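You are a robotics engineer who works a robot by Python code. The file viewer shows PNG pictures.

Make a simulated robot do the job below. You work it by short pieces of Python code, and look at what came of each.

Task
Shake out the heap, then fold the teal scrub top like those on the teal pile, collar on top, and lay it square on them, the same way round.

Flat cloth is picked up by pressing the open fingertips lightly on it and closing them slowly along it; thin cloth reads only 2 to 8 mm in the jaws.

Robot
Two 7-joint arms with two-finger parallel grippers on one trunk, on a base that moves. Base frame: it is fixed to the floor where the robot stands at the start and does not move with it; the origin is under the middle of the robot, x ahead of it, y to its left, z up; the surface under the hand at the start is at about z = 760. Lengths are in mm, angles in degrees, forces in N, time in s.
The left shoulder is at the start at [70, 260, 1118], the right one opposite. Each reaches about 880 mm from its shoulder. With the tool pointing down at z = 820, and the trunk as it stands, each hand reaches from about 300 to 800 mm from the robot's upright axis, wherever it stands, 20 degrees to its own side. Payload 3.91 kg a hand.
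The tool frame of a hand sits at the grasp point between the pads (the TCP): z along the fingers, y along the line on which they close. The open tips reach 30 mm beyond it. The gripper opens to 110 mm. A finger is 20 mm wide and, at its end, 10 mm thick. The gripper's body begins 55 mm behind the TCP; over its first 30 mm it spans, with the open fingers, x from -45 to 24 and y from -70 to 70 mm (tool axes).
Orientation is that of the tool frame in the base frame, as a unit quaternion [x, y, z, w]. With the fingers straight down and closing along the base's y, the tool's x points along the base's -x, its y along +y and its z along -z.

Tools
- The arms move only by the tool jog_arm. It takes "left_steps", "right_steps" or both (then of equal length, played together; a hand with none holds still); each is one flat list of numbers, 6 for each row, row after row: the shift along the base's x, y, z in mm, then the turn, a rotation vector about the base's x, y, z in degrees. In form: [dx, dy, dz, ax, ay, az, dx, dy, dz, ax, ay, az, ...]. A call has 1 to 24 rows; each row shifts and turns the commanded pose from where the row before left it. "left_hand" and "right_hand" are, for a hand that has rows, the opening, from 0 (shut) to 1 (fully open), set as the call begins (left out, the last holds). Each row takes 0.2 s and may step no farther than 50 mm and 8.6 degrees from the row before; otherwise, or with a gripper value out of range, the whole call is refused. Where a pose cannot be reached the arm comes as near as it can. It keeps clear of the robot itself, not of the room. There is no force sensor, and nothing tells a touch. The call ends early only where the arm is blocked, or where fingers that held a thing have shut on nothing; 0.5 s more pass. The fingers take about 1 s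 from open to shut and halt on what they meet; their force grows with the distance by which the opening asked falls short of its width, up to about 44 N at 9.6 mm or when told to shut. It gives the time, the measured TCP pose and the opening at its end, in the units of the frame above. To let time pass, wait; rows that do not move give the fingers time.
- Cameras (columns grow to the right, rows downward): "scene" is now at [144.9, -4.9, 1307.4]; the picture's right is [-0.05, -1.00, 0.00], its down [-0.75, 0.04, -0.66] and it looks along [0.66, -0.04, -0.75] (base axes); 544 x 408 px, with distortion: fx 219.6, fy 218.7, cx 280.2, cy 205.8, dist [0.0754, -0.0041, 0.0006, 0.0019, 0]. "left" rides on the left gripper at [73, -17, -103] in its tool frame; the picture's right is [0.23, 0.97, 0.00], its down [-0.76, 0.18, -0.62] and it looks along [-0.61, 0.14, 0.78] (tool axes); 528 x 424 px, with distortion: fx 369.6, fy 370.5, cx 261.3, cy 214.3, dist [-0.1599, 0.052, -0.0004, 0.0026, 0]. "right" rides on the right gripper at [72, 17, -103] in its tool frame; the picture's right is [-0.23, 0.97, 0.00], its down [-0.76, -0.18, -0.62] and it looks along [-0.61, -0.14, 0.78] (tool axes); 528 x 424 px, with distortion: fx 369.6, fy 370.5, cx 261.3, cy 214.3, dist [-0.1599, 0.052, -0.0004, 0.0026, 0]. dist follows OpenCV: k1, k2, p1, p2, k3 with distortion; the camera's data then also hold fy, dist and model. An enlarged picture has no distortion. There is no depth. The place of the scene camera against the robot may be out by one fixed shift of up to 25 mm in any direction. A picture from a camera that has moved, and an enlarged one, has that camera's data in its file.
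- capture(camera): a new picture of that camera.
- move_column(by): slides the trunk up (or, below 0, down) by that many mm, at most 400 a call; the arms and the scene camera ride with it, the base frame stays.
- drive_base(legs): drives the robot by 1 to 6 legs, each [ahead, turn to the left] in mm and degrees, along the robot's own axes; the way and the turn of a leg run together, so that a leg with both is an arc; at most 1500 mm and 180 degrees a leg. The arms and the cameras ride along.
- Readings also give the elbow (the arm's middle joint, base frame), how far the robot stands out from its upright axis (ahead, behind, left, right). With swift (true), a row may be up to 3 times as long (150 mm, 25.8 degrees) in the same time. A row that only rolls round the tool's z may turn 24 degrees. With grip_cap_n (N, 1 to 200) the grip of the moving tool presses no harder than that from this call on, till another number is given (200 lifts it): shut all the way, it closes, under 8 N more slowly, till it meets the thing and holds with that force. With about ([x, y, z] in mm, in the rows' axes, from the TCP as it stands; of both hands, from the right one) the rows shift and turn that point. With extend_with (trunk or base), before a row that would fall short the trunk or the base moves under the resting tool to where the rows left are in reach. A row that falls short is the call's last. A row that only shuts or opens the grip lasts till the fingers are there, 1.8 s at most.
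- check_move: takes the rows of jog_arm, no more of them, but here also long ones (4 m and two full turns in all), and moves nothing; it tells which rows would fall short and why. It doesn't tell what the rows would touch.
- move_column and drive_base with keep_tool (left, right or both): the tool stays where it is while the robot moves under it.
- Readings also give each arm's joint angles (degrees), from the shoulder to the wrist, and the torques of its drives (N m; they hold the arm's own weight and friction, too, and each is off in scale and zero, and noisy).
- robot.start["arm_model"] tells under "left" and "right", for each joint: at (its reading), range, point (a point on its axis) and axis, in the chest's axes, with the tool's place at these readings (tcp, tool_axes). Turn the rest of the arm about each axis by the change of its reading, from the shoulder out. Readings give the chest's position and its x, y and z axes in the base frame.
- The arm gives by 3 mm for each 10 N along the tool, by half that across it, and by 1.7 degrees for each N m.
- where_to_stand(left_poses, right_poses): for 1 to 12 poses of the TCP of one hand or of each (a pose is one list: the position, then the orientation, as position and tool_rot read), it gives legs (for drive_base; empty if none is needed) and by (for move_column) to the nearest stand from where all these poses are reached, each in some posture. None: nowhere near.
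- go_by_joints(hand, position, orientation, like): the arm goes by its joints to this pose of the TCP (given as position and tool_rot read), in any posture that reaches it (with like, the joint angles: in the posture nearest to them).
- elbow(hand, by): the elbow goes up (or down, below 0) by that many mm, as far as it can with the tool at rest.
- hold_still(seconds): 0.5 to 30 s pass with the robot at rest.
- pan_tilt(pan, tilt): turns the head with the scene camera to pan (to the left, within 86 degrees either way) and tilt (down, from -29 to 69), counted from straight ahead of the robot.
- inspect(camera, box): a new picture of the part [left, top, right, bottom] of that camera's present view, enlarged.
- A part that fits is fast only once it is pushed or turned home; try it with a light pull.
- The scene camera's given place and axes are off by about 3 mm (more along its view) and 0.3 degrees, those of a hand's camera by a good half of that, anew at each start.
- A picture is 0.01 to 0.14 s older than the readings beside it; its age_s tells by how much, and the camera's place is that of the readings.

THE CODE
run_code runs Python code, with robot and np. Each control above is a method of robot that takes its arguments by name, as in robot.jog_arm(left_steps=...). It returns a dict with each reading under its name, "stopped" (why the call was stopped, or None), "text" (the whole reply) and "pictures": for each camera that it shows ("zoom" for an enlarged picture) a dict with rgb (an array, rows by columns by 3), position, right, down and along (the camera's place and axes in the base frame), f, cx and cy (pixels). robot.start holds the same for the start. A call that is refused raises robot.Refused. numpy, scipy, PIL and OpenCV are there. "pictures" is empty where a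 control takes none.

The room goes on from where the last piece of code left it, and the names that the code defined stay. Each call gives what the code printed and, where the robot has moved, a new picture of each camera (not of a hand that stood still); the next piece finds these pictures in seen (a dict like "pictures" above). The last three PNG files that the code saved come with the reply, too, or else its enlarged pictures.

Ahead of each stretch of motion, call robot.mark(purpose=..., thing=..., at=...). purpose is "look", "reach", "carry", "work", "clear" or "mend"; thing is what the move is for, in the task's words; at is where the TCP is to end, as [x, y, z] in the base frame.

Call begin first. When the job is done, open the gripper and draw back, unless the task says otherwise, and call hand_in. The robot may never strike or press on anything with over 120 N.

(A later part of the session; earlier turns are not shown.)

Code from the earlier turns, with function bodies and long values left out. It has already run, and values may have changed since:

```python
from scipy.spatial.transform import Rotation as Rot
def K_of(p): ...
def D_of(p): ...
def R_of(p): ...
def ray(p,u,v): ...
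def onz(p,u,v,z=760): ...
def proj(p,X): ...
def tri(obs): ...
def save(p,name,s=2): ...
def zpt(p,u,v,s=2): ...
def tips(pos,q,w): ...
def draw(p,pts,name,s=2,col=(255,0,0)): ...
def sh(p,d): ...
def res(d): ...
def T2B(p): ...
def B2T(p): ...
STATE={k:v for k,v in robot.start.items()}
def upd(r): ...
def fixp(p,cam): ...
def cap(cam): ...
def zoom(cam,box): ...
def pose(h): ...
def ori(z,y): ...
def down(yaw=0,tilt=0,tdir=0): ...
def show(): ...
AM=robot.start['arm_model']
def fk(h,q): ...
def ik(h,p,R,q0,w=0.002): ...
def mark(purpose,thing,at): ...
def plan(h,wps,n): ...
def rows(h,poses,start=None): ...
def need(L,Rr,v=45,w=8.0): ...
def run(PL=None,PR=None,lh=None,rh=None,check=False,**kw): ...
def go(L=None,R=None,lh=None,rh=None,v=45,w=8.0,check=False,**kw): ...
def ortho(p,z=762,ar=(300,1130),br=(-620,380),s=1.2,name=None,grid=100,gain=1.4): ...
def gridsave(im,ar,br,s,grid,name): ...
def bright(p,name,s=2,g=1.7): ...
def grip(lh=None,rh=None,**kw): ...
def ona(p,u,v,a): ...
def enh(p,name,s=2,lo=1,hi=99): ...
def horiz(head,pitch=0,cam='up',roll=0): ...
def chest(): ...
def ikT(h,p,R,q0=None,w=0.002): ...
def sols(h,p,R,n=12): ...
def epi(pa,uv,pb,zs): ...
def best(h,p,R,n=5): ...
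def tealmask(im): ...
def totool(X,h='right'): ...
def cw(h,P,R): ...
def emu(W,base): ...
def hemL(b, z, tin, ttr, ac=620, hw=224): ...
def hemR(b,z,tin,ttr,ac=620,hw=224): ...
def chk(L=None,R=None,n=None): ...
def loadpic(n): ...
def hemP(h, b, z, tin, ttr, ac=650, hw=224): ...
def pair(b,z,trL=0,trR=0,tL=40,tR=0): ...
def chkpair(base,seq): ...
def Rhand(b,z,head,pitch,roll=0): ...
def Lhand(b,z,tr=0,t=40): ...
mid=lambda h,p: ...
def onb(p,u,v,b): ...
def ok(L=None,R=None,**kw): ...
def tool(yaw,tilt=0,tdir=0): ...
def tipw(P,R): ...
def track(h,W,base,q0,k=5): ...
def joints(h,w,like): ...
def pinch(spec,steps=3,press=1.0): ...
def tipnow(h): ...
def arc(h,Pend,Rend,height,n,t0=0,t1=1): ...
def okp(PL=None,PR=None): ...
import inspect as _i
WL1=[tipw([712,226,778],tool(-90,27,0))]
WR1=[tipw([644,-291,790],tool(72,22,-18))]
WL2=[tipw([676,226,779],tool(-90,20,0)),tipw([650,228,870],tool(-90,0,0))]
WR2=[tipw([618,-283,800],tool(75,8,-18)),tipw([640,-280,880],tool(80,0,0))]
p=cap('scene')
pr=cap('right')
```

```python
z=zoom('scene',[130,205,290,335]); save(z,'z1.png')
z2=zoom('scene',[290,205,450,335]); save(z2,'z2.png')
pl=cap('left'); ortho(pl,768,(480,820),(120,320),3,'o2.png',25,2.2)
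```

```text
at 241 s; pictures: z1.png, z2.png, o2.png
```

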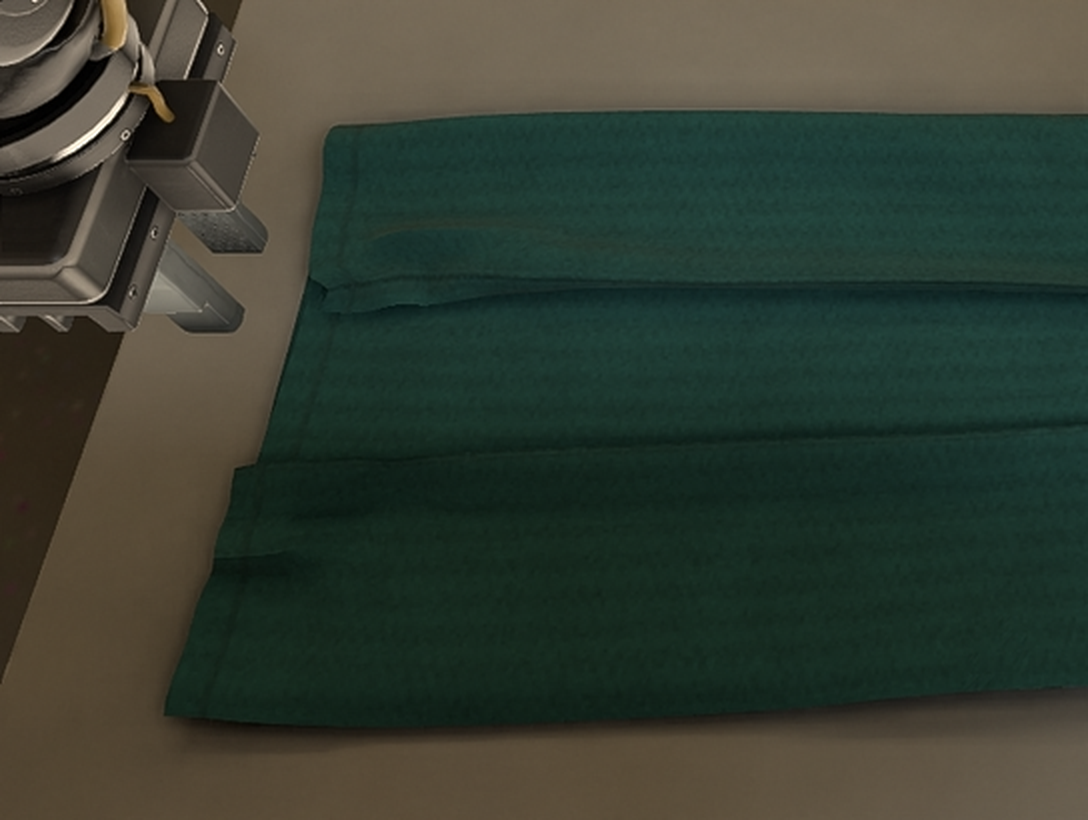

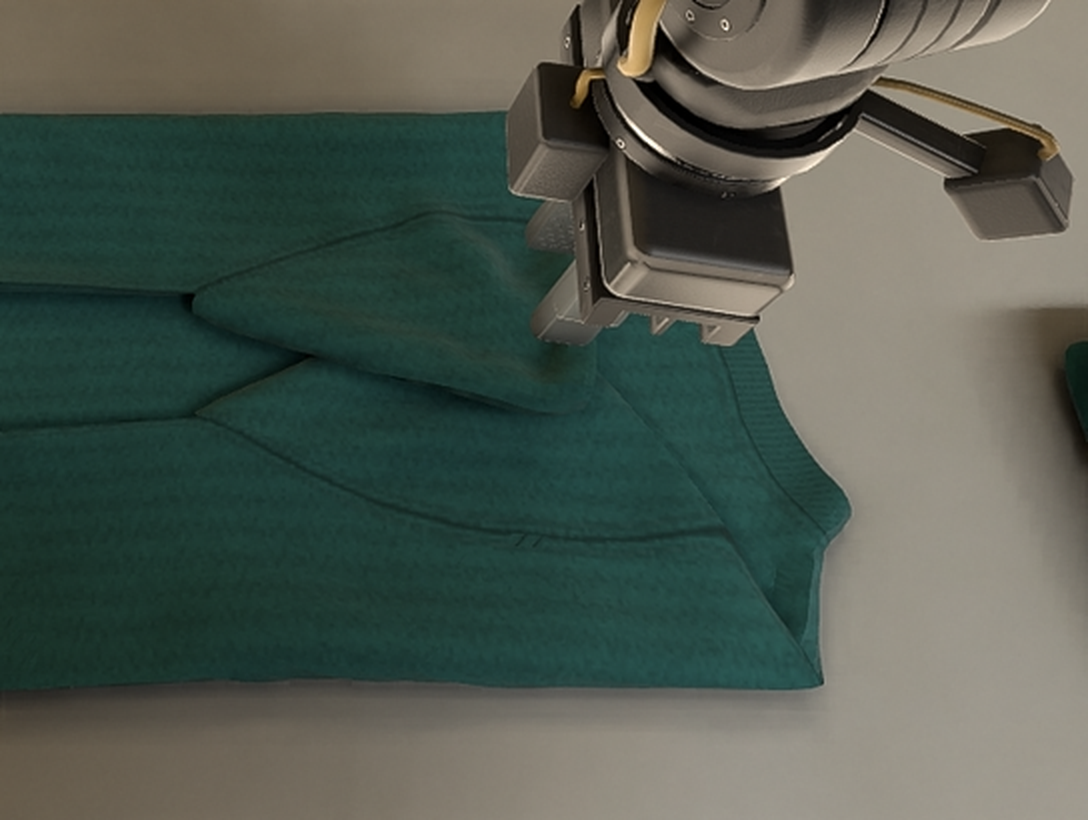

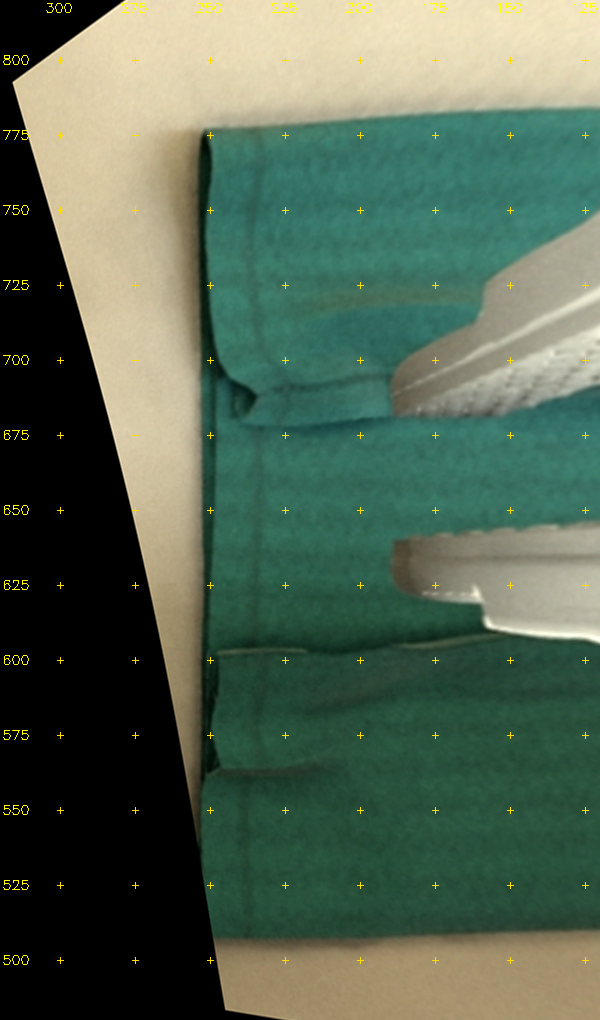

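```python
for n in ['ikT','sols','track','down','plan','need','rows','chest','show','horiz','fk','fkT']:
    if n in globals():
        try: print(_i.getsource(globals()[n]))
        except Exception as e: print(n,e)
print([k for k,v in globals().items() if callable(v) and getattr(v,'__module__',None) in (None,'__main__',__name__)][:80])
am=robot.start['arm_model']
print(am['left'])
print({k:v for k,v in STATE.items() if k!='text'})
```

```text
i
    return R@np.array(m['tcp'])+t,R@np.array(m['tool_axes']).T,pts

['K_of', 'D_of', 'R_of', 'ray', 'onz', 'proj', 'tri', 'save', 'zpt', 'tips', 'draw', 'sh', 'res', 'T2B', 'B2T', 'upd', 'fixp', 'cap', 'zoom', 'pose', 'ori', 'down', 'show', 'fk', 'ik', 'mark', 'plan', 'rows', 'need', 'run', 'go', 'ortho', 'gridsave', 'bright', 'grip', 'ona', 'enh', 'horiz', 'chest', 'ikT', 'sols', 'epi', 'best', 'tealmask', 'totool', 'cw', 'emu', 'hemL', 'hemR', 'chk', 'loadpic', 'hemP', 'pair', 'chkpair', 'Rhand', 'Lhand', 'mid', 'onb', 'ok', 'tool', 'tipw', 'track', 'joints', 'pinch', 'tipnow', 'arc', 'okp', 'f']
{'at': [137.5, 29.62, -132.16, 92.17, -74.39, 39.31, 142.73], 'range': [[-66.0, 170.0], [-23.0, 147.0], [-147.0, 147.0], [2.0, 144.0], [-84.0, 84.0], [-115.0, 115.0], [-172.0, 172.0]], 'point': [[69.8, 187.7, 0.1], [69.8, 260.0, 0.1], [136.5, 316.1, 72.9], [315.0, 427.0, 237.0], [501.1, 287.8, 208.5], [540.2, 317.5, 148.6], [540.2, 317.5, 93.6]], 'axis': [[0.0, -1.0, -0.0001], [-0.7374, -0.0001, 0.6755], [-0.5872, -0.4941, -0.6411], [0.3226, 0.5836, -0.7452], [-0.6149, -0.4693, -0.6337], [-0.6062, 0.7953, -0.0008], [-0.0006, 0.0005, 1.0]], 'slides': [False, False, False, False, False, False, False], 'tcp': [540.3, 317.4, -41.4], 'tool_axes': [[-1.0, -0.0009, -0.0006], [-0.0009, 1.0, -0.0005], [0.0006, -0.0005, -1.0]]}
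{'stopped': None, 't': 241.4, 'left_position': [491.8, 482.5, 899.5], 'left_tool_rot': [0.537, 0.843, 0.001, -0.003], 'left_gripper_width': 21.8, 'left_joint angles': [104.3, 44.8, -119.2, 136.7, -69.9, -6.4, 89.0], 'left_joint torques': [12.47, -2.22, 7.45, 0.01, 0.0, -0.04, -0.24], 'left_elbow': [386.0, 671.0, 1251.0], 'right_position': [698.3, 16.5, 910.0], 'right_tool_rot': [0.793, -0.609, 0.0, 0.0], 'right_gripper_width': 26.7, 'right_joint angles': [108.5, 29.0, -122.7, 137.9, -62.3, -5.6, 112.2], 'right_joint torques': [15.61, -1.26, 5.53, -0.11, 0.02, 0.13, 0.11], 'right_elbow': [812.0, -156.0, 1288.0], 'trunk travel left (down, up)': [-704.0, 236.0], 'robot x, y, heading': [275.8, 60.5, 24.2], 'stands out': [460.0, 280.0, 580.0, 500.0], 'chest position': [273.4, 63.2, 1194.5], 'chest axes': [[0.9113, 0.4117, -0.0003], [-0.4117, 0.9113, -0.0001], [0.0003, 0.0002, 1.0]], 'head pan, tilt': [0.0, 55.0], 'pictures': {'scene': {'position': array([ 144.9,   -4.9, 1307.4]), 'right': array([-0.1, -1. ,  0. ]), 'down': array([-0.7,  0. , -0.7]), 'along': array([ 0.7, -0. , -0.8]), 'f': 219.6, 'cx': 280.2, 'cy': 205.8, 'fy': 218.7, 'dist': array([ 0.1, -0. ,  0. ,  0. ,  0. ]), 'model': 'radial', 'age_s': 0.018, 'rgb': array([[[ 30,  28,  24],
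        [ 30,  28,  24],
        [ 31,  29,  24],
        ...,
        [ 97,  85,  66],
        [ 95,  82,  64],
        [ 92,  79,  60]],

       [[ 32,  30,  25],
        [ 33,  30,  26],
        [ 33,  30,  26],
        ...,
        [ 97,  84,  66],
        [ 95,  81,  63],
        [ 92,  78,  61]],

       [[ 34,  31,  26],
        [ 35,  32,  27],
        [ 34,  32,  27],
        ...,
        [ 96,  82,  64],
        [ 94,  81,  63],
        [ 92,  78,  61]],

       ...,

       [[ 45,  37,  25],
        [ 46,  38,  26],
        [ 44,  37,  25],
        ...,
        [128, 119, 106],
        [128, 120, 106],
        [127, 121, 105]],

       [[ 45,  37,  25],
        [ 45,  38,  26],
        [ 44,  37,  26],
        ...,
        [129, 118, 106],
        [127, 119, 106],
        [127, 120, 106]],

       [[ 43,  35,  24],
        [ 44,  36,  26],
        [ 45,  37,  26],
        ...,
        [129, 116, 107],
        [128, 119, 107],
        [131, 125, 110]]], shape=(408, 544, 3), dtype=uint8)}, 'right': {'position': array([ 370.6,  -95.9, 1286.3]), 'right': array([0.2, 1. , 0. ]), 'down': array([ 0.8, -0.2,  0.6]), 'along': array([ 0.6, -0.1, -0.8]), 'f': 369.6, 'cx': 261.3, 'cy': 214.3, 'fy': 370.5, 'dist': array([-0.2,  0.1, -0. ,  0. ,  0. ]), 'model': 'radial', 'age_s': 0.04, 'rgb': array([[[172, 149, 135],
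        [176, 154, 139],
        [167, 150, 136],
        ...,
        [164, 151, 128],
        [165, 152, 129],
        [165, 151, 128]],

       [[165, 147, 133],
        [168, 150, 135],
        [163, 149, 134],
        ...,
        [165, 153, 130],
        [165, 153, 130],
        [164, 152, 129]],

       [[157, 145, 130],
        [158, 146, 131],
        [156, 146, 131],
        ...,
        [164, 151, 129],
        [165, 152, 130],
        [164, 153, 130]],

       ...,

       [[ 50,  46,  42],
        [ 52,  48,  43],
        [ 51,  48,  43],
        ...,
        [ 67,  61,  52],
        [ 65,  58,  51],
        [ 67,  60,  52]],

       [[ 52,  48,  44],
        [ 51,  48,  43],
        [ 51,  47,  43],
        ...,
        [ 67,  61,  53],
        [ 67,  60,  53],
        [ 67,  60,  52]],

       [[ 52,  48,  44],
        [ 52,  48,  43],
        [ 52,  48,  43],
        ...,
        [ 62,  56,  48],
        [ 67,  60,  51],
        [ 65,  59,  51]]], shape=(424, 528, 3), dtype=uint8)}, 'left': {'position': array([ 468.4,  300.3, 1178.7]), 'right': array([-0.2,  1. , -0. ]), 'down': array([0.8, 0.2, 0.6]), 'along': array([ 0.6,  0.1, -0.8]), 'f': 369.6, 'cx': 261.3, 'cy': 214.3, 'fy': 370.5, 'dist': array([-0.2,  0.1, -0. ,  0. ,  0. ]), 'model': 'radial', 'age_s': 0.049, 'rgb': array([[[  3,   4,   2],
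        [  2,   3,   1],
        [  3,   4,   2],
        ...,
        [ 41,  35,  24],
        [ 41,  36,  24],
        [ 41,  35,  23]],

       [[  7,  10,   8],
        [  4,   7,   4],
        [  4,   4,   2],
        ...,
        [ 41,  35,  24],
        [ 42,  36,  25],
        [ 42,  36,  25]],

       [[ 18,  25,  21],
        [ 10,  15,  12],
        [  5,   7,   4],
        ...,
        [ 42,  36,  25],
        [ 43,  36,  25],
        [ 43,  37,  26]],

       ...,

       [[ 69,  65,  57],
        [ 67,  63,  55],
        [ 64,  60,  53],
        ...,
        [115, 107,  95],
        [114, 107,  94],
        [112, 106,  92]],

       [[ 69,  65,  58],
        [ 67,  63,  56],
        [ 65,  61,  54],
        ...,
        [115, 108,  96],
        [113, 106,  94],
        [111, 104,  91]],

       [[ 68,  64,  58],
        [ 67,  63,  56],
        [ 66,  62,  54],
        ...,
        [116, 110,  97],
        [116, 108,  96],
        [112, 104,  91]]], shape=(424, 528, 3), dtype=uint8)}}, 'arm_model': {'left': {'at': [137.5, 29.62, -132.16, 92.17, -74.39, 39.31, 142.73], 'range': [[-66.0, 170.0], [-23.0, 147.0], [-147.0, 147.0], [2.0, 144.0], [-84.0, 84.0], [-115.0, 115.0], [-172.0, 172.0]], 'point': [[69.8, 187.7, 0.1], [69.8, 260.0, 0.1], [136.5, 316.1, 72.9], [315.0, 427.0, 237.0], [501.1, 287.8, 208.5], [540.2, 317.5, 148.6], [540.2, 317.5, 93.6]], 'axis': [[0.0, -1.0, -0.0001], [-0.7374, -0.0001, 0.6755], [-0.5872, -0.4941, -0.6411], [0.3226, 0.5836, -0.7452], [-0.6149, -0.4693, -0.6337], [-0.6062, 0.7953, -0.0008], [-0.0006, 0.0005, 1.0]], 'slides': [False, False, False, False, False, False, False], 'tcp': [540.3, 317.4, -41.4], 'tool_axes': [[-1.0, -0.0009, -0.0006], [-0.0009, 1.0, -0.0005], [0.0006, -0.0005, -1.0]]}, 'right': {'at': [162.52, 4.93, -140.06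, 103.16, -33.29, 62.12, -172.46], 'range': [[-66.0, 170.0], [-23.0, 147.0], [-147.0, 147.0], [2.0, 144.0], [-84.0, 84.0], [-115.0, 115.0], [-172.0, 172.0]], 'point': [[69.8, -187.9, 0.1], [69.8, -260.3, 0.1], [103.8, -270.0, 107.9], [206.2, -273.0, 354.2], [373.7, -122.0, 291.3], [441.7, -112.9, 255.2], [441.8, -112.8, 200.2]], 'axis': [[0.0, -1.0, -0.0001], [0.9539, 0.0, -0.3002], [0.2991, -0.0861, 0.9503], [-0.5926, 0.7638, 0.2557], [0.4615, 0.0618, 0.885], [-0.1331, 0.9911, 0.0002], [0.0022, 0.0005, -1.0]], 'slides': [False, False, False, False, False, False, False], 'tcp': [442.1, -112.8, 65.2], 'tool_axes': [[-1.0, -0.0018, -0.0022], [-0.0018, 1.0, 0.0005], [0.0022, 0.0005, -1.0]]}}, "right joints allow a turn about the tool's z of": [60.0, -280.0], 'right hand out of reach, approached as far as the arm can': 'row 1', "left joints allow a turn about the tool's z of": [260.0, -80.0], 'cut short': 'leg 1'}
at 241 s; pictures: none, as the robot has not moved
```

```python
import dis
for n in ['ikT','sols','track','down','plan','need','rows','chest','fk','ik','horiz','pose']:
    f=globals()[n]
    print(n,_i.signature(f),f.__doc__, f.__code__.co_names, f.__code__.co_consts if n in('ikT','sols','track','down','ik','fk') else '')
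print(tool(0).as_matrix().round(2), tool(180).as_matrix().round(2), tool(90).as_matrix().round(2))
```

```text
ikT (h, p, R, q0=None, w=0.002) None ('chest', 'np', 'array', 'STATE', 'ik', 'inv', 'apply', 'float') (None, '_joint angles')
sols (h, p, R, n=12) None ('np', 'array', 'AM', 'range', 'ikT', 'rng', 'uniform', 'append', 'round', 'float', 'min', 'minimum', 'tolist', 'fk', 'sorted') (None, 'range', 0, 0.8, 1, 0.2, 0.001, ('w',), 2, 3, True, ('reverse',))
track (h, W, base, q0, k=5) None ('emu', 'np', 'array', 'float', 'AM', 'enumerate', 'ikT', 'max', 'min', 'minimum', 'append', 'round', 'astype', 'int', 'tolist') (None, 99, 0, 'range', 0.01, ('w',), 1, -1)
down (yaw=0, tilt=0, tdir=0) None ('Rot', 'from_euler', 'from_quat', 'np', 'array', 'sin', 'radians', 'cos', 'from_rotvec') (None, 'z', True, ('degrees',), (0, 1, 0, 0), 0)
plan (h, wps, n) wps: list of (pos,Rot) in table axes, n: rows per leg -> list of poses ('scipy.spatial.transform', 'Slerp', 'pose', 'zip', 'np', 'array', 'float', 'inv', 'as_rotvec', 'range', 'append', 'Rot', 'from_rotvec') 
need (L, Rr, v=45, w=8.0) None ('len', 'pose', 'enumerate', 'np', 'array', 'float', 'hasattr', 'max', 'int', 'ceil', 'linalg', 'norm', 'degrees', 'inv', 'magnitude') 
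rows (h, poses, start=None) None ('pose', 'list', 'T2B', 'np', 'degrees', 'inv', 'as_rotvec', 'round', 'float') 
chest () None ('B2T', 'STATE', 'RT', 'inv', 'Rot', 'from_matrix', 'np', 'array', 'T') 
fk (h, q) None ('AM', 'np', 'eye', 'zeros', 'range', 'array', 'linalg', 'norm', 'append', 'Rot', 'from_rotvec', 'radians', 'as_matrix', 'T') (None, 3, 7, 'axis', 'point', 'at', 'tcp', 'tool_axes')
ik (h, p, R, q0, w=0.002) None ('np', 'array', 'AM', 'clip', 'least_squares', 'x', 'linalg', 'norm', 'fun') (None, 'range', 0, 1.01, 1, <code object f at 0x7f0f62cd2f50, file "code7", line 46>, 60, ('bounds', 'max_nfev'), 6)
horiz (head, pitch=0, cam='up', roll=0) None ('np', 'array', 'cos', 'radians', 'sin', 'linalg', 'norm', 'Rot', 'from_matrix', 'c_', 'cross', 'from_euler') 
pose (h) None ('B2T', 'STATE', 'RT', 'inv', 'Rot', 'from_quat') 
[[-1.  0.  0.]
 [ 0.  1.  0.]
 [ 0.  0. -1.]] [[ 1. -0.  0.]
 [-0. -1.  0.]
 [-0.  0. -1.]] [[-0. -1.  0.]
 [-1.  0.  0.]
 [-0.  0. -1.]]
at 241 s; pictures: none, as the robot has not moved
```

```python
import time,re
HW=102.5
def pairW(C,phi,tilt=0,hw=HW,leanL=0,leanR=0):
    """C: tip centre; phi: heading of R->L; tilt>0: fingers lean toward heading phi-90 (robot's forward when natural)"""
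    C=np.array(C,float);u=np.array([np.cos(np.radians(phi)),np.sin(np.radians(phi)),0])
    RL=tool(phi-180,tilt,phi-90);RR=tool(phi,tilt,phi-90)
    ax=np.cross([0,0,-1.],u)
    if leanL: RL=Rot.from_rotvec(ax*np.radians(leanL))*RL
    if leanR: RR=Rot.from_rotvec(ax*np.radians(leanR))*RR
    return tipw(C+u*hw,RL),tipw(C-u*hw,RR)
def feas(seq,base,pre=True,n=None):
    L=emu([s[0] for s in seq],base);R=emu([s[1] for s in seq],base)
    t=chk(L,R,n)
    return t
t0=time.time()
w=pairW([642,218,762],180,-4)
print(w[0][0],w[0][1].apply([0,0,1]),w[1][0],w[1][1].apply([1,0,0]))
print(feas([pairW([642,218,860],180,-4),w,pairW([642,80,900],180,0),pairW([642,-69,1040],180,0)],(200,-190,45,1194)))
print(time.time()-t0)
```

```text
[539.5 220.1 791.9] [-0.  -0.1 -1. ] [744.5 220.1 791.9] [ 1. -0.  0.]
left hand would fall short: row 24 (row 24: the arm would meet the robot's body; short by 10.0 mm and 0.0 degrees; no clear posture reaches the last pose from here; it does with the base 100.0 mm ahead and 0.0 to the left and the trunk moved by -150.0; it does with the tool turned by [-14.0, -6.0, 0.0] degrees about the base axes; with extend_with the robot looks for a place from which the rows are in reach)
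right hand would fall short: row 6, 7, 8, 9, 10, 11, 12 (row 6: joint 3 at its end (1 is at the shoulder); short by 5.0 mm and 1.0 degrees; another posture of the arm reaches the last pose; with extend_with the robot looks for a place from which the rows are in reach)
0.8686723709106445
at 241 s; pictures: scene
```

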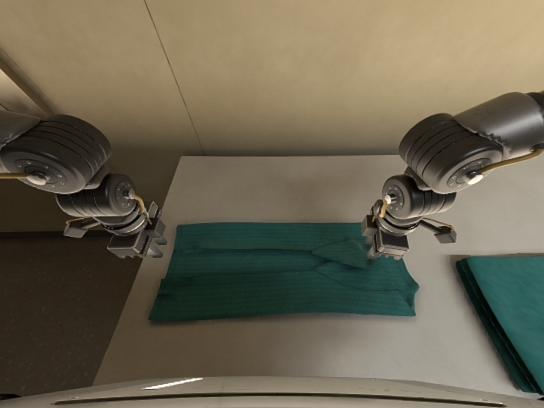

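```python
def short(t):
    if 'every row is in reach' in t and 'fall short' not in t: return 'OK'
    out=[]
    for m in re.finditer(r'(left|right) hand would fall short: row ([\d, ]+)\(row \d+: ([^;]*); short by ([\d.]+) mm and ([\d.]+)',t):
        rr=[int(x) for x in m.group(2).replace(',',' ').split()]
        out.append(f"{m.group(1)[0].upper()}{rr[0]}-{rr[-1]} {m.group(3)[:34]} {m.group(4)}")
    return ' | '.join(out) if out else t[:200]
def foldpt(b):
    u=(218-b)/287.0
    z=762+270*(1-abs(1-u))
    return pairW([642,b,z],180,-4+14*u/2)
bs=[218,160,100,40,-20,-69]
for base in [(230,-130,40,1194),(230,-130,30,1194),(220,-160,35,1120),(200,-160,30,1120),(200,-160,40,1120),(180,-120,25,1120),(180,-120,35,1120),(200,-200,40,1060),(150,-60,20,1120),(150,-60,30,1120)]:
    seq=[pairW([642,218,860],180,-4)]+[foldpt(b) for b in bs]
    print(base,short(feas(seq,base,n=[6]+[3]*6)))
```

```text
(230, -130, 40, 1194) L19-24 joint 5, 7 at its end (1 is at the 10.0
(230, -130, 30, 1194) L16-24 joint 5, 7 at its end (1 is at the 20.0 | R6-10 joint 2 at its end (1 is at the sh 18.0
(220, -160, 35, 1120) L19-24 joint 5, 7 at its end (1 is at the 19.0 | R6-9 joint 2, 3 at its end (1 is at the 11.0
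(200, -160, 30, 1120) L18-24 joint 5, 7 at its end (1 is at the 7.0 | R6-11 joint 2, 3 at its end (1 is at the 47.0
(200, -160, 40, 1120) L23-24 the arm would meet the robot's bod 11.0 | R9-9 joint 3 at its end (1 is at the sh 22.0
(180, -120, 25, 1120) L16-24 joint 5, 7 at its end (1 is at the 10.0 | R6-11 joint 2, 3 at its end (1 is at the 52.0
(180, -120, 35, 1120) L22-24 the arm would meet the robot's bod 11.0 | R9-9 joint 3 at its end (1 is at the sh 22.0
(200, -200, 40, 1060) L24-24 the arm would meet the robot's bod 10.0 | R6-10 joint 3 at its end (1 is at the sh 39.0
(150, -60, 20, 1120) L14-24 joint 5, 7 at its end (1 is at the 10.0 | R6-11 joint 2, 3 at its end (1 is at the 45.0
(150, -60, 30, 1120) L21-24 the arm would meet the robot's bod 27.0
at 241 s; pictures: scene
```

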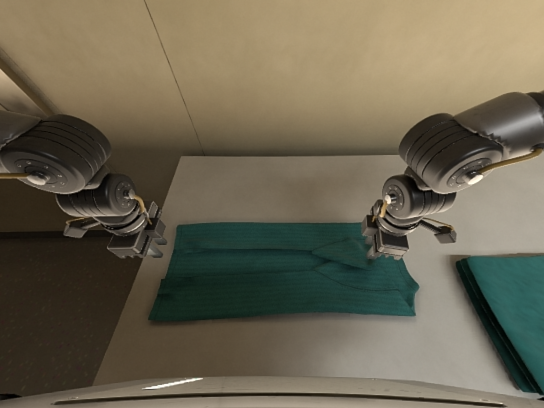

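```python
from scipy.optimize import differential_evolution
def legpath(b0,legs,k=5):
    a,b,t=b0[:3];out=[(a,b,t)]
    for d,tt in legs:
        for i in range(k):
            dt=tt/k;dd=d/k
            a+=dd*np.cos(np.radians(t+dt/2));b+=dd*np.sin(np.radians(t+dt/2));t+=dt;out.append((a,b,t))
    return out
def marg(h,tip,la,lb,base,zc):
    """geometric margin (mm) of a hand whose fingers lean la toward +a and lb toward +b"""
    z=np.array([np.tan(np.radians(la)),np.tan(np.radians(lb)),-1]);z/=np.linalg.norm(z)
    w=np.array(tip)-220*z
    t=np.radians(base[2]);c,s=np.cos(t),np.sin(t);sg=1 if h=='left' else -1
    d=w[:2]-np.array(base[:2]);x=c*d[0]+s*d[1];y=(-s*d[0]+c*d[1])*sg
    v=np.array([x-70,y-260,w[2]-zc]);r=np.hypot(v[0],v[1])
    cross=np.degrees(np.arctan2(-v[1],v[0]))
    return min(640-np.linalg.norm(v),np.radians(55-cross)*r,np.linalg.norm(v)-260,x-270)
aL,aR=548,738
def cost(v,pr=False):
    a,b,t,d1,t1,d2,t2,bs,lbL,lbR,laR,zc=v
    P=legpath((a,b,t),[(d1,t1),(d2,t2)]);zs=762+min(235,218-bs,bs+356+20)
    m=[marg('left',(aL,218,762),0,-4,P[0],zc),marg('right',(aR,218,762),0,-4,P[0],zc)]
    m+=[min(marg('left',(aL,bs,zs),0,lbL,p,zc) for p in P),min(marg('right',(aR,bs,zs),laR,lbR,p,zc) for p in P)]
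    m+=[marg('left',(aL,-385,785),0,8,P[-1],zc),marg('right',(aR,-385,785),0,8,P[-1],zc)]
    pen=max(0,a-285)+max(0,22-P[-1][2])*5
    if pr:print(np.round(m),np.round(P[0]),np.round(P[5]),np.round(P[-1]))
    return -min(m)+pen+0.02*(abs(lbL)+abs(lbR)+abs(laR))+0.03*(abs(t1)+abs(t2))
bd=[(100,300),(-300,0),(20,65),(-400,0),(-40,40),(-200,200),(-50,20),(-150,40),(-35,20),(-20,35),(0,15),(1100,1200)]
r=differential_evolution(cost,bd,maxiter=120,popsize=12,seed=1,tol=1e-4,polish=False)
print(r.x.round(1),r.fun);cost(r.x,True)
```

```text
[ 252.6 -286.3   63.9 -194.6  -25.1    5.   -13.4  -63.   -13.2   28.     6.7 1115.3] -10.745733099936734
[ 21.  13.  18.  13.  13. 145.] [ 253. -286.   64.] [ 132. -437.   39.] [ 136. -435.   25.]
at 241 s; pictures: none, as the robot has not moved
```

```python
cur=(275.5,-61.7,-0.8)
def colA(p):
    t=np.radians(p[2]);return max(p[0]+x*np.cos(t)-y*np.sin(t) for x,y in[(-55,-90),(-55,90),(-170,-90),(-170,90)])
def cost2(v,pr=False):
    t0,d0,t0b,d1,t1,t2,bs,lbL,laL,lbR,laR,zc=v
    A=legpath(cur,[(0,t0),(d0,0),(0,t0b)]);S1=A[-1]
    P=legpath(S1,[(d1,t1),(0,t2)]);zs=762+min(235,218-bs,bs+356+20)
    m=[marg('left',(aL,218,762),0,-4,P[0],zc),marg('right',(aR,218,762),0,-4,P[0],zc)]
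    m+=[min(marg('left',(aL,bs,zs),laL,lbL,p,zc) for p in P),min(marg('right',(aR,bs,zs),laR,lbR,p,zc) for p in P)]
    m+=[marg('left',(aL,-385,785),0,8,P[-1],zc),marg('right',(aR,-385,785),0,8,P[-1],zc)]
    pen=max(0,max(colA(p) for p in A)-322)*3+max(0,20-P[-1][2])*5
    if pr:print(np.round(m),np.round(P[0]),np.round(P[5]),np.round(P[-1]),max(colA(p) for p in A))
    return -min(m)+pen+0.05*(abs(lbL)+abs(lbR)+abs(laR)+abs(laL))+0.03*(abs(t1)+abs(t2)+abs(t0b))
bd=[(30,90),(-300,0),(-30,20),(-450,0),(-40,40),(-60,20),(-150,40),(-35,20),(-10,12),(-20,35),(0,15),(1100,1200)]
r=differential_evolution(cost2,bd,maxiter=150,popsize=12,seed=1,tol=1e-4,polish=False)
print(r.x.round(1),r.fun);cost2(r.x,True)
def hw_(h,tip,la=0,lb=0,dy=0,yaw0=None):
    y=(0 if h=='left' else 180) if yaw0 is None else yaw0
    z=np.array([np.tan(np.radians(la)),np.tan(np.radians(lb))]);tl=np.degrees(np.arctan(np.linalg.norm(z)))
    return tipw(tip,tool(y+dy,tl,np.degrees(np.arctan2(z[1],z[0]))))
for base in [(136,-435,25,1115),(75,-390,22,1115),(105,-344,20,1115),(105,-344,20,1194),(140,-330,20,1194),(140,-330,12,1194)]:
    seq=[(hw_('left',(aL,-200,900),0,0,-20),hw_('right',(aR,-200,900),10,15,10)),(hw_('left',(aL,-356,785),0,8,-20),hw_('right',(aR,-356,785),0,8,10)),(hw_('left',(aL,-460,785),0,8,-20),hw_('right',(aR,-460,785),0,8,10))]
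    print(base,short(feas(seq,base,n=[8,6,10])))
```

```text
[  58.2 -168.6   -1.5 -195.2  -11.2  -24.6  -75.3  -30.8    9.8   34.3   12.4 1110. ] -16.390614367211843
[38. 22. 27. 23. 22. 83.] [ 185. -204.   56.] [  60. -354.   45.] [  60. -354.   20.] 321.65047141181907
(136, -435, 25, 1115) L16-24 joint 2, 5 at its end (1 is at the 11.0
(75, -390, 22, 1115) L13-24 joint 2, 5 at its end (1 is at the 5.0
(105, -344, 20, 1115) L13-24 joint 2, 5 at its end (1 is at the 19.0
(105, -344, 20, 1194) L13-24 joint 2, 5 at its end (1 is at the 23.0
(140, -330, 20, 1194) L13-24 joint 2, 5 at its end (1 is at the 24.0
(140, -330, 12, 1194) L14-24 joint 2, 5 at its end (1 is at the 5.0
at 241 s; pictures: scene
```

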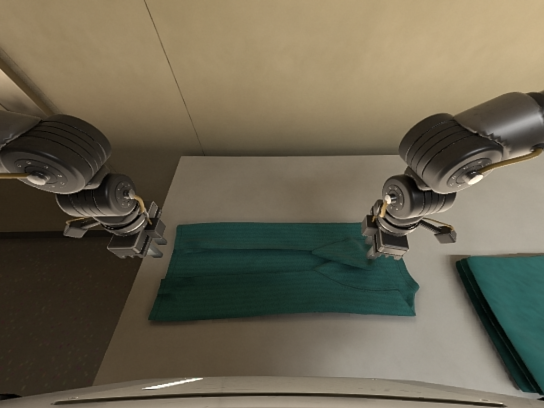

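```python
lim=np.array(AM['left']['range'],float)
def ikL(p,R,q0):
    return ik('left',np.array(p,float),R.as_matrix() if False else R,np.array(q0,float))
qL=STATE['left_joint angles']
c,Rc=chest();pp,RR_=pose('left')
t0=time.time()
try:
    print(ik('left',Rc.inv().apply(pp-c),Rc.inv()*RR_,np.array(qL)))
except Exception as e:
    print('err',e); print(ik('left',Rc.inv().apply(pp-c),(Rc.inv()*RR_).as_matrix(),np.array(qL)))
print(time.time()-t0)
print(ikT('left',pp,RR_))
print(sols('left',pp,RR_))
```

```text
(array([ 104.3,   44.8, -119.2,  136.7,  -69.9,   -6.5,   88.9]), np.float64(3.3074692839157004e-07))
0.013969659805297852
(array([ 104.3,   44.8, -119.2,  136.7,  -69.9,   -6.5,   88.9]), np.float64(3.3074692839157004e-07))
[(4, [95.0, 47.0, -105.0, 137.0, -80.0, -6.0, 89.0], [348.0, 518.0, 17.0]), (1, [118.0, -22.0, 143.0, 136.0, 42.0, -8.0, 82.0], [398.0, 135.0, 145.0]), (1, [92.0, 48.0, -101.0, 137.0, -83.0, -6.0, 89.0], [346.0, 520.0, 5.0]), (1, [92.0, 48.0, -101.0, 137.0, -83.0, -6.0, 89.0], [346.0, 520.0, 5.0]), (1, [92.0, 48.0, -101.0, 137.0, -83.0, -6.0, 89.0], [346.0, 520.0, 5.0]), (1, [92.0, 48.0, -101.0, 137.0, -83.0, -6.0, 89.0], [346.0, 520.0, 5.0]), (1, [92.0, 48.0, -101.0, 137.0, -83.0, -6.0, 89.0], [346.0, 520.0, 5.0]), (1, [92.0, 48.0, -101.0, 137.0, -83.0, -6.0, 89.0], [346.0, 520.0, 5.0])]
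at 241 s; pictures: none, as the robot has not moved
```

```python
from scipy.optimize import least_squares
class Arm:
    def __init__(s,h):
        m=AM[h];s.ax=np.array(m['axis'],float);s.ax/=np.linalg.norm(s.ax,axis=1)[:,None];s.pt=np.array(m['point'],float);s.at=np.array(m['at'],float)
        s.tcp=np.array(m['tcp'],float);s.T=np.array(m['tool_axes'],float).T;s.lim=np.array(m['range'],float)
        s.K=np.array([[[0,-a[2],a[1]],[a[2],0,-a[0]],[-a[1],a[0],0]] for a in s.ax]);s.K2=s.K@s.K
    def fk(s,q):
        d=np.radians(q-s.at);Rs=np.eye(3)+np.sin(d)[:,None,None]*s.K+(1-np.cos(d))[:,None,None]*s.K2
        R=np.eye(3);t=np.zeros(3);P=np.zeros((7,3));A=np.zeros((7,3))
        for i in range(7):
            P[i]=R@s.pt[i]+t;A[i]=R@s.ax[i];t=t+R@(s.pt[i]-Rs[i]@s.pt[i]);R=R@Rs[i]
        return R@s.tcp+t,R@s.T,P,A
    def ik(s,p,Rm,q,mg=3,it=40,free7=False):
        q=np.array(q,float);lo=s.lim[:,0]+mg;hi=s.lim[:,1]-mg
        if free7: lo=lo.copy();hi=hi.copy();lo[6]=-999;hi[6]=999
        q=np.clip(q,lo,hi)
        for k in range(it):
            x,R,P,A=s.fk(q);E=Rm@R.T;w=np.array([E[2,1]-E[1,2],E[0,2]-E[2,0],E[1,0]-E[0,1]])/2
            n=np.linalg.norm(w);ang=np.arctan2(n,(np.trace(E)-1)/2);w=w*ang/max(n,1e-9)
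            e=np.r_[p-x,w*200];err=np.linalg.norm(e)
            if err<0.3:break
            J=np.r_[np.cross(A,x-P).T,A.T*200];fr=np.ones(7,bool)
            for _ in range(4):
                Jf=J*fr;dq=np.degrees(Jf.T@np.linalg.solve(Jf@Jf.T+100*np.eye(6),e))
                bad=((q<=lo+1e-6)&(dq<0))|((q>=hi-1e-6)&(dq>0))
                if not bad.any():break
                fr&=~bad
            dq*=min(1,15/max(1e-9,abs(dq).max()));q=np.clip(q+dq,lo,hi)
        return q,err,P
ARM={h:Arm(h) for h in('left','right')}
t0=time.time()
for dz in (-230,-320,-400,-500):
    print('TCP z rel. chest',dz,' rows: y; cols x=250..700')
    for y in range(300,-301,-50):
        s_='';q=np.array([90,35,-120,110,-60,-20,80.])
        for x in range(250,701,25):
            q2,e,P=ARM['left'].ik(np.array([x,y,dz]),tool(-70).as_matrix(),[90,25,-115,105,-65,-10,80],free7=True)
            s_+=' #' if e<1 else ' .'
        print('%5d'%y,s_)
print(time.time()-t0)
```

```text
TCP z rel. chest -230  rows: y; cols x=250..700
  300  . . . . . # # # # # # # # # # # # # #
  250  . . . . . # # # # # # # # # # # # # #
  200  . . . . . # # # # # # # # # # # # # #
  150  . . . . # # # # # # # # # # # # # # #
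  100  . . . # # # # # # # # # # # # # # # .
   50  . # # # # # # # # # # # # # # # # # .
    0  # # # # # # # # # # # # # # # # # . .
  -50  # # # # # # # # # # # # # # # . . . .
 -100  . . # # # # # # # # # # . . . . . . .
 -150  . . . . . . . . . . . . . . . . . . .
 -200  . . . . . . . . . . . . . . . . . . .
 -250  . . . . . . . . . . . . . . . . . . .
 -300  . . . . . . . . . . . . . . . . . . .
TCP z rel. chest -320  rows: y; cols x=250..700
  300  . . . . # # # # # # # # # # # # # # #
  250  . . . . # # # # # # # # # # # # # # #
  200  . . . . # # # # # # # # # # # # # # #
  150  . . . # # # # # # # # # # # # # # # .
  100  . . # # # # # # # # # # # # # # # # .
   50  # # # # # # # # # # # # # # # # # . .
    0  # # # # # # # # # # # # # # # # # . .
  -50  # # # # # # # # # # # # # # . . . . .
 -100  . . # # # # # # # # # # . . . . . . .
 -150  . . . . . . . . . . . . . . . . . . .
 -200  . . . . . . . . . . . . . . . . . . .
 -250  . . . . . . . . . . . . . . . . . . .
 -300  . . . . . . . . . . . . . . . . . . .
TCP z rel. chest -400  rows: y; cols x=250..700
  300  . . # # # # # # # # # # # # # # # # .
  250  . . # # # # # # # # # # # # # # # # .
  200  . # # # # # # # # # # # # # # # # # .
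  150  # # # # # # # # # # # # # # # # # # .
  100  # # # # # # # # # # # # # # # # # . .
   50  # # # # # # # # # # # # # # # # # . .
    0  # # # # # # # # # # # # # # # # . . .
  -50  # # # # # # # # # # # # # # . . . . .
 -100  . . # # # # # # # # # . . . . . . . .
 -150  . . . . . . . . . . . . . . . . . . .
 -200  . . . . . . . . . . . . . . . . . . .
 -250  . . . . . . . . . . . . . . . . . . .
 -300  . . . . . . . . . . . . . . . . . . .
TCP z rel. chest -500  rows: y; cols x=250..700
  300  # # # # # # # # # # # # # # # # # . .
  250  # # # # # # # # # # # # # # # # # . .
  200  # # # # # # # # # # # # # # # # # . .
  150  # # # # # # # # # # # # # # # # # . .
  100  # # # # # # # # # # # # # # # # . . .
   50  # # # # # # # # # # # # # # # . . . .
    0  # # # # # # # # # # # # # # . . . . .
  -50  # # # # # # # # # # # # . . . . . . .
 -100  # # # # # # # # # # . . . . . . . . .
 -150  . . . . . . . . . . . . . . . . . . .
 -200  . . . . . . . . . . . . . . . . . . .
 -250  . . . . . . . . . . . . . . . . . . .
 -300  . . . . . . . . . . . . . . . . . . .
3.7884109020233154
at 241 s; pictures: none, as the robot has not moved
```

```python
Q0={'left':np.array([90,25,-115,105,-65,-10,60.]),'right':np.array([90,25,-115,105,-65,-10,60.])}
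def inrobot(w,base,zc):
    t=np.radians(base[2]);M=np.array([[np.cos(t),np.sin(t),0],[-np.sin(t),np.cos(t),0],[0,0,1]])
    return M@(w[0]-[base[0],base[1],zc]),M@w[1].as_matrix()
def res1(h,w,base,zc,q=None,mg=7,free7=True):
    p,Rm=inrobot(w,base,zc)
    if q is None:
        q=Q0[h].copy();x,R,P,A=ARM[h].fk(q);E=R.T@Rm;q[6]-=np.degrees(np.arctan2(E[1,0]-E[0,1],E[0,0]+E[1,1]))*(1 if A[6]@R[:,2]<0 else -1)
    q,e,P=ARM[h].ik(p,Rm,q,mg=mg,it=25,free7=free7)
    return q,e,P,p
def segd(p1,p2,q1,q2):
    a=p1+(p2-p1)*np.linspace(0,1,6)[:,None];b=q1+(q2-q1)*np.linspace(0,1,6)[:,None]
    return np.linalg.norm(a[:,None]-b[None],axis=2).min()
def both(wl,wr,base,zc,mg=7):
    ql,el,Pl,pl=res1('left',wl,base,zc,mg=mg);qr,er,Pr,pr=res1('right',wr,base,zc,mg=mg)
    cl=[Pl[3],Pl[4],Pl[5],pl];cr=[Pr[3],Pr[4],Pr[5],pr]
    d=min(segd(cl[i],cl[i+1],cr[j],cr[j+1]) for i in range(3) for j in range(3))
    return el,er,d,ql,qr
def cost3(v,pr=False):
    a,b,t1,d,t2,bs,lbL,laL,lbR,laR,zc=v
    P=legpath((a,b,t1),[(d,t2-t1)],2);zs=762+min(225,218-bs,bs+356+20)
    sw=(hw_('left',(aL,bs,zs),laL,lbL,0,180),hw_('right',(aR,bs,zs),laR,lbR))
    T=[((hw_('left',(aL,218,762),0,-4,0,180),hw_('right',(aR,218,762),0,-4)),P[0]),(sw,P[0]),(sw,P[2]),((hw_('left',(aL,-360,785),0,5,0,180),hw_('right',(aR,-360,785),0,5)),P[2])]
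    c=0
    for (wl,wr),p in T:
        el,er,dd,ql,qr=both(wl,wr,p,zc);c+=el+er+max(0,160-dd)*.5
        if pr:print(np.round(p),round(el),round(er),round(dd),ql.round(),qr.round())
    return c+0.03*(abs(lbL)+abs(lbR)+2*abs(laR)+2*abs(laL))+0.02*abs(d)+0.02*abs(t2-t1)+max(0,colA(P[0])-322)
t0=time.time()
bd=[(120,280),(-300,-100),(30,65),(-200,0),(-15,25),(-130,40),(-35,20),(-12,12),(-10,40),(0,15),(1100,1300)]
r=differential_evolution(cost3,bd,maxiter=25,popsize=7,seed=1,tol=1e-4,polish=False)
print(r.x.round(1),r.fun,time.time()-t0);cost3(r.x,True)
```

```text
[ 219.  -264.1   61.9  -83.5    5.6  -15.2  -30.3    0.5   38.1    0.1 1105.8] 29.150423530306266 41.124982595443726
[ 219. -264.   62.] 9 0 159 [  92.  -16. -111.   46.  -73.   19.  -87.] [  93.    4. -129.   38.  -71.   33.    9.]
[ 219. -264.   62.] 0 3 193 [110. -15. -90.  72. -73.  46. -54.] [ 154.   70. -140.  137.  -53.    0.   37.]
[ 152. -309.    6.] 0 2 193 [118.  61. -98. 122. -67.  35. -22.] [ 111.  -16. -114.   51.  -32.   37.   10.]
[ 152. -309.    6.] 10 0 172 [  97.  -16. -103.   94.  -77.    6.   14.] [  97.   13. -110.   82.  -68.   11.  -15.]
at 241 s; pictures: none, as the robot has not moved
```

```python
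aL,aR=545,740
def both2(wl,wr,base,zc,mg=7):
    el,er,dd,ql,qr=both(wl,wr,base,zc,mg)
    q7=((ql[6]+90)%360)-90
    return el+max(0,q7-160)*2,er,dd,ql,qr
def cost4(v,pr=False):
    a,b,t1,d,tm,t2,bs,db,lbL,laL,lbR,laR,zc=v
    P=legpath((a,b,t1),[(d,tm),(0,t2-t1-tm)],2);zs=762+min(225,218-bs,bs+356+20)
    sw=(hw_('left',(aL,bs+db,zs),laL,lbL,-12),hw_('right',(aR,bs-db,zs),laR,lbR))
    T=[((hw_('left',(aL,218,762),0,-4,8),hw_('right',(aR,218,762),0,-4)),P[0]),(sw,P[0]),(sw,P[2]),(sw,P[4]),((hw_('left',(aL,-360,785),0,6,-22),hw_('right',(aR,-360,785),0,6,10)),P[4])]
    c=0
    for (wl,wr),p in T:
        el,er,dd,ql,qr=both2(wl,wr,p,zc);c+=el+er+max(0,150-dd)*.5
        if pr:print(np.round(p),round(el),round(er),round(dd),ql.round(),qr.round())
    return c+0.03*(abs(lbL)+abs(lbR)+2*abs(laR)+2*abs(laL))+0.005*abs(d)+0.02*abs(t2-t1)+max(0,colA(P[0])-322)+0.05*db
t0=time.time()
bd=[(200,285),(-300,-150),(48,68),(-260,-100),(-20,10),(8,28),(-110,40),(0,20),(-38,0),(-8,12),(10,42),(0,15),(1090,1220)]
r=differential_evolution(cost4,bd,maxiter=28,popsize=6,seed=2,tol=1e-4,polish=False)
print(r.x.round(1),r.fun,time.time()-t0);cost4(r.x,True);X4=r.x
```

```text
[ 219.7 -213.9   51.5 -172.8   -1.5   10.3  -53.1    8.9  -35.6   -3.1   33.5    0.7 1099.4] 22.537004820838195 48.88643503189087
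[ 220. -214.   52.] 0 0 153 [  95.   -0. -109.   76.  -71.   13.  123.] [  93.   -6. -129.   34.  -73.   34.    5.]
[ 220. -214.   52.] 0 5 200 [105.  -5. -83.  91. -66.  40. 137.] [ 156.   65. -140.  137.  -51.    9.   33.]
[ 111. -348.   50.] 0 0 200 [ 116.  -16. -126.   50.  -36.   79.  127.] [ 116.   52. -103.  100.  -61.   10.   13.]
[ 111. -348.   10.] 0 0 200 [113.  50. -99. 104. -67.  42. 135.] [ 111.  -16. -124.   40.  -32.   48.    9.]
[ 111. -348.   10.] 13 0 170 [  98.  -16. -105.   87.  -77.    8.  161.] [  98.   13. -112.   72.  -67.   15.  -28.]
at 241 s; pictures: none, as the robot has not moved
```

```python
def cost5(v,pr=False,zc=1194):
    a,b,t1,d,t2,bs,db,lbL,laL,lbR,laR=v
    P=legpath((a,b,t1),[(d,0),(0,t2-t1)],2);zs=762+min(215,218-bs,bs+356+20)
    sw=(hw_('left',(aL,bs+db,zs),laL,lbL,-12),hw_('right',(aR,bs-db,zs),laR,lbR))
    T=[((hw_('left',(aL,222,762),0,-4,8),hw_('right',(aR,222,762),0,-4)),P[0]),(sw,P[0]),(sw,P[2]),(sw,P[4]),((hw_('left',(aL,-360,785),0,-12,-22),hw_('right',(aR,-360,785),0,6,10)),P[4])]
    c=0
    for (wl,wr),p in T:
        el,er,dd,ql,qr=both2(wl,wr,p,zc,8);c+=el+er+max(0,150-dd)*.5
        if pr:print(np.round(p),round(el),round(er),round(dd),ql.round(),qr.round())
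    return c+0.03*(abs(lbL)+abs(lbR)+2*abs(laR)+2*abs(laL))+0.005*abs(d)+0.02*abs(t2-t1)+max(0,colA(P[0])-322)+0.05*db
from scipy.optimize import minimize
bd=[(200,285),(-260,-130),(42,62),(-220,-60),(5,28),(-110,20),(0,20),(-38,0),(-8,12),(10,42),(0,15)]
for zc in (1194,1110):
    t0=time.time()
    r=differential_evolution(cost5,bd,args=(False,zc),x0=[230,-190,50,-150,14,-55,8,-30,0,30,3],maxiter=22,popsize=6,seed=2,tol=1e-4,polish=False)
    print(zc,r.x.round(1),r.fun,time.time()-t0);cost5(r.x,True,zc)
```

```text
1194 [ 240.9 -217.    54.  -145.7   19.5   12.1    8.1  -28.9    0.7   25.2    3.7] 4.687451859420571 30.35774564743042
[ 241. -217.   54.] 0 0 158 [  85.   -3. -113.   69.  -65.    7.  117.] [  83.   -6. -130.   31.  -66.   29.    8.]
[ 241. -217.   54.] 0 0 198 [ 97.  -1. -92.  95. -66.  27. 127.] [ 111.   56. -108.  136.  -65.  -12.   42.]
[ 155. -335.   54.] 0 0 198 [ 102.  -15. -111.   47.  -72.   52.   91.] [ 106.   45. -108.  102.  -59.   -3.   22.]
[ 155. -335.   20.] 0 0 198 [ 103.   45. -103.  106.  -62.   28.  125.] [  99.  -12. -105.   47.  -57.   18.   -4.]
[ 155. -335.   20.] 0 0 195 [  77.  -15. -100.   87.  -71.  -10.  148.] [  89.   30. -114.   93.  -60.   -1.  -18.]
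1110 [ 265.7 -208.8   47.8 -173.2   19.1  -34.1    2.3  -30.6    9.    20.8    0.3] 3.880989977703435 28.81304669380188
[ 266. -209.   48.] 0 0 158 [  94.   12. -109.   93.  -70.    7.  132.] [  92.  -13. -127.   34.  -73.   32.    8.]
[ 266. -209.   48.] 0 0 201 [105.   8. -82. 118. -58.  21. 152.] [ 123.   50. -100.  135.  -71.   11.   47.]
[ 149. -337.   48.] 0 0 201 [106.   3. -92.  77. -67.  38. 116.] [ 115.   37. -105.   93.  -69.   15.   18.]
[ 149. -337.   19.] 0 0 201 [111.  46. -95. 115. -61.  28. 140.] [ 110.  -13. -109.   40.  -67.   36.   -8.]
[ 149. -337.   19.] 0 0 195 [ 92. -15. -99.  94. -68.   1. 158.] [  99.   30. -112.   97.  -66.    6.  -15.]
at 241 s; pictures: none, as the robot has not moved
```

```python
def feas2(items,n):
    L=[emu([w[0]],b)[0] for w,b in items];R=[emu([w[1]],b)[0] for w,b in items]
    return chk(L,R,n)
zc=1194
S1=(241,-217,54,zc);Sm=(155,-335,54,zc);S2=(155,-335,19.5,zc)
def FW(b,z,lL,lR,yL,yR=0,db=0,laR=0): return (hw_('left',(aL,b+db,z),0,lL,yL),hw_('right',(aR,b-db,z),laR,lR,yR))
pre=FW(226,860,-4,-4,8);st=FW(224,762,-4,-4,8)
w1=FW(150,850,-14,4,2);sw=FW(5,972,-29,26,-12,0,8,4)
w2=FW(-110,995,-20,20,-16,3);w3=FW(-260,895,-14,12,-20,7);en=FW(-358,785,-12,8,-22,10);rk=FW(-395,783,-18,4,-22,10)
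items=[(pre,S1),(st,S1),(w1,S1),(sw,S1),(sw,Sm),(sw,S2),(w2,S2),(w3,S2),(en,S2),(rk,S2)]
print(feas2(items,[4,2,2,2,3,4,2,2,2,1]))
# the way there
for legs in ([(0,56),(-160,24),(0,-25)],):
    P=legpath(cur,legs,6);print(np.round(P[-1]),max(colA(p) for p in P))
```

```text
every row is in reach
[ 214. -208.   54.] 318.01418259938964
at 241 s; pictures: scene
```

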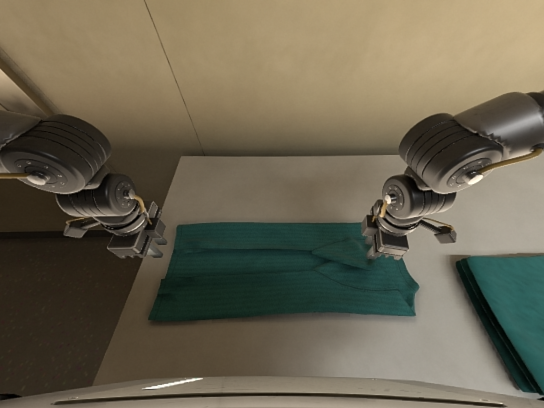

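```python
legs=[(0,56),(-162,29),(0,-30.5)]
P=legpath(cur,legs,8);S1=tuple(P[-1])+(zc,);print(np.round(S1),max(colA(p) for p in P))
Q=legpath(S1,[(-140,0),(0,-35)],1);Sm=tuple(Q[1])+(zc,);S2=tuple(Q[2])+(zc,)
items=[(pre,S1),(st,S1),(w1,S1),(sw,S1),(sw,Sm),(sw,S2),(w2,S2),(w3,S2),(en,S2),(rk,S2)]
t=feas2(items,[4,2,2,2,3,4,2,2,2,1]);print(np.round(S2),t)
if short(t)=='OK':
    mark('reach','teal scrub top (hem corners, for the half fold)',pre[0][0])
    r=upd(robot.drive_base(legs=[[float(a),float(b)] for a,b in legs]));print(r['stopped'])
    show()
    p=cap('scene');ortho(p,768,(400,900),(-480,340),1.3,'o1.png',50,1.4)
```

```text
[ 220. -212.   54. 1194.] 318.01418259938964
[ 137. -325.   19. 1194.] every row is in reach
None
left [199.9 261.2 898.8] z [-0.01, 0.0, -1.0] y [0.57, 0.82, -0.0] w 21.8 q [104.1, 44.9, -119.0, 136.7, -70.0, -6.5, 88.9] elb [  14.   370.8 1250. ]
right [611.  -39.6 909.5] z [-0.0, -0.0, -1.0] y [-0.71, -0.7, 0.0] w 26.7 q [108.3, 29.2, -122.5, 137.5, -62.2, -5.3, 111.8] elb [ 796.  -133.9 1286. ]
t 247.4 base [ 222.  -213.5] 54.2 chest [ 218.9 -211.2 1194.5] trunk [-705.0, 235.0] head [0.0, 55.0] stopped None
at 247 s; pictures: scene, right, left, o1.png
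```

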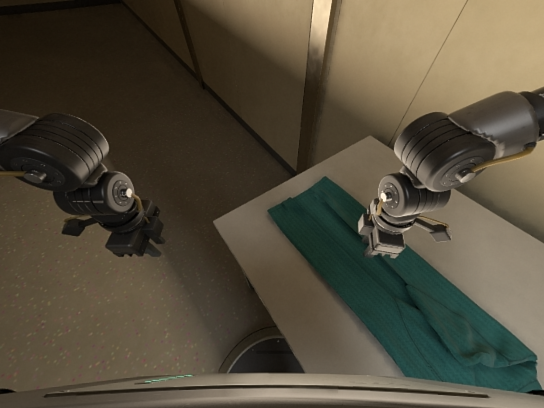

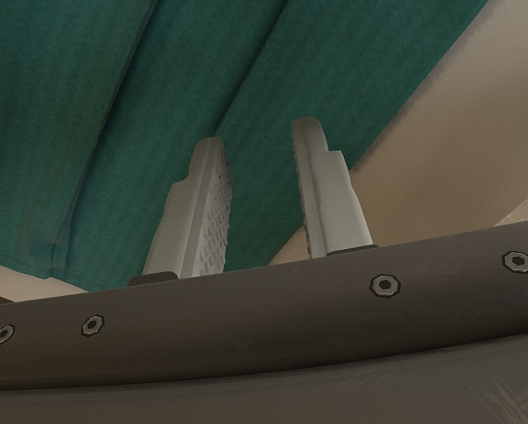

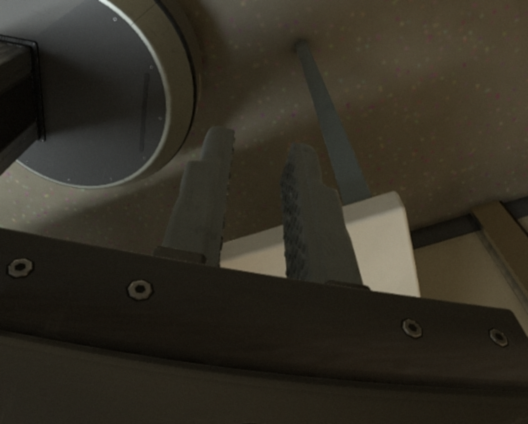

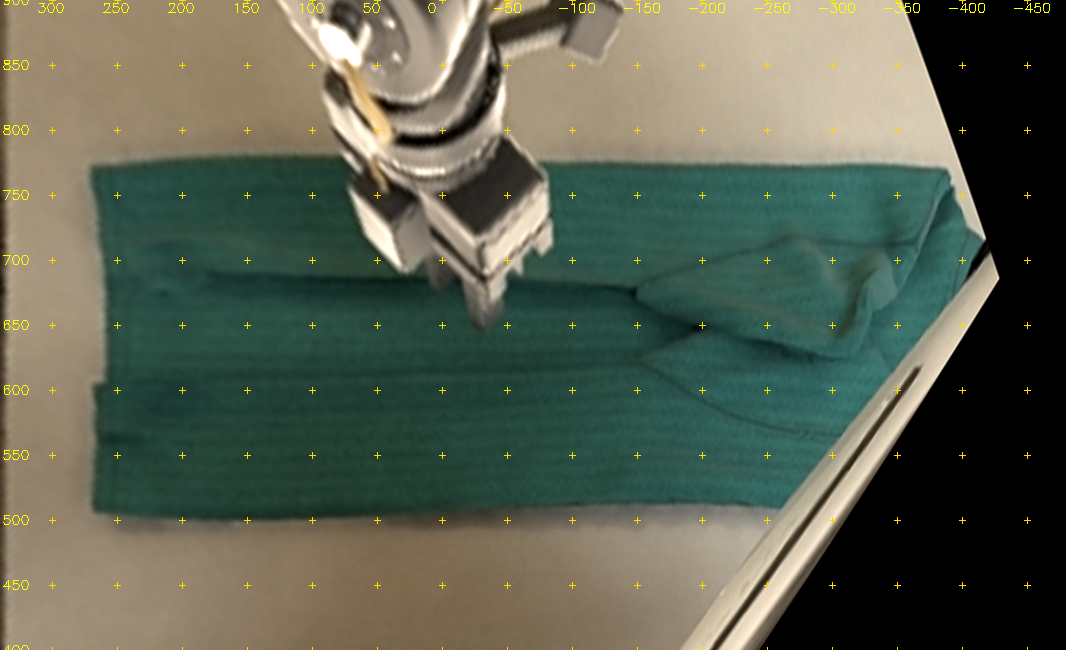

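```python
z=zoom('scene',[400,280,544,388]); save(bright(z,1.6) if False else z,'z1.png')
im=np.clip(z['rgb'].astype(float)*1.9,0,255).astype(np.uint8)
from PIL import Image
Image.fromarray(im).resize((1088,816),Image.BICUBIC).save('z1.png')
z2=zoom('scene',[250,160,370,250]);ortho(z2,768,(480,820),(120,320),3,'o2.png',25,2.0)
pz=p;ZS=z
```

```text
at 247 s; pictures: z1.png, o2.png
```

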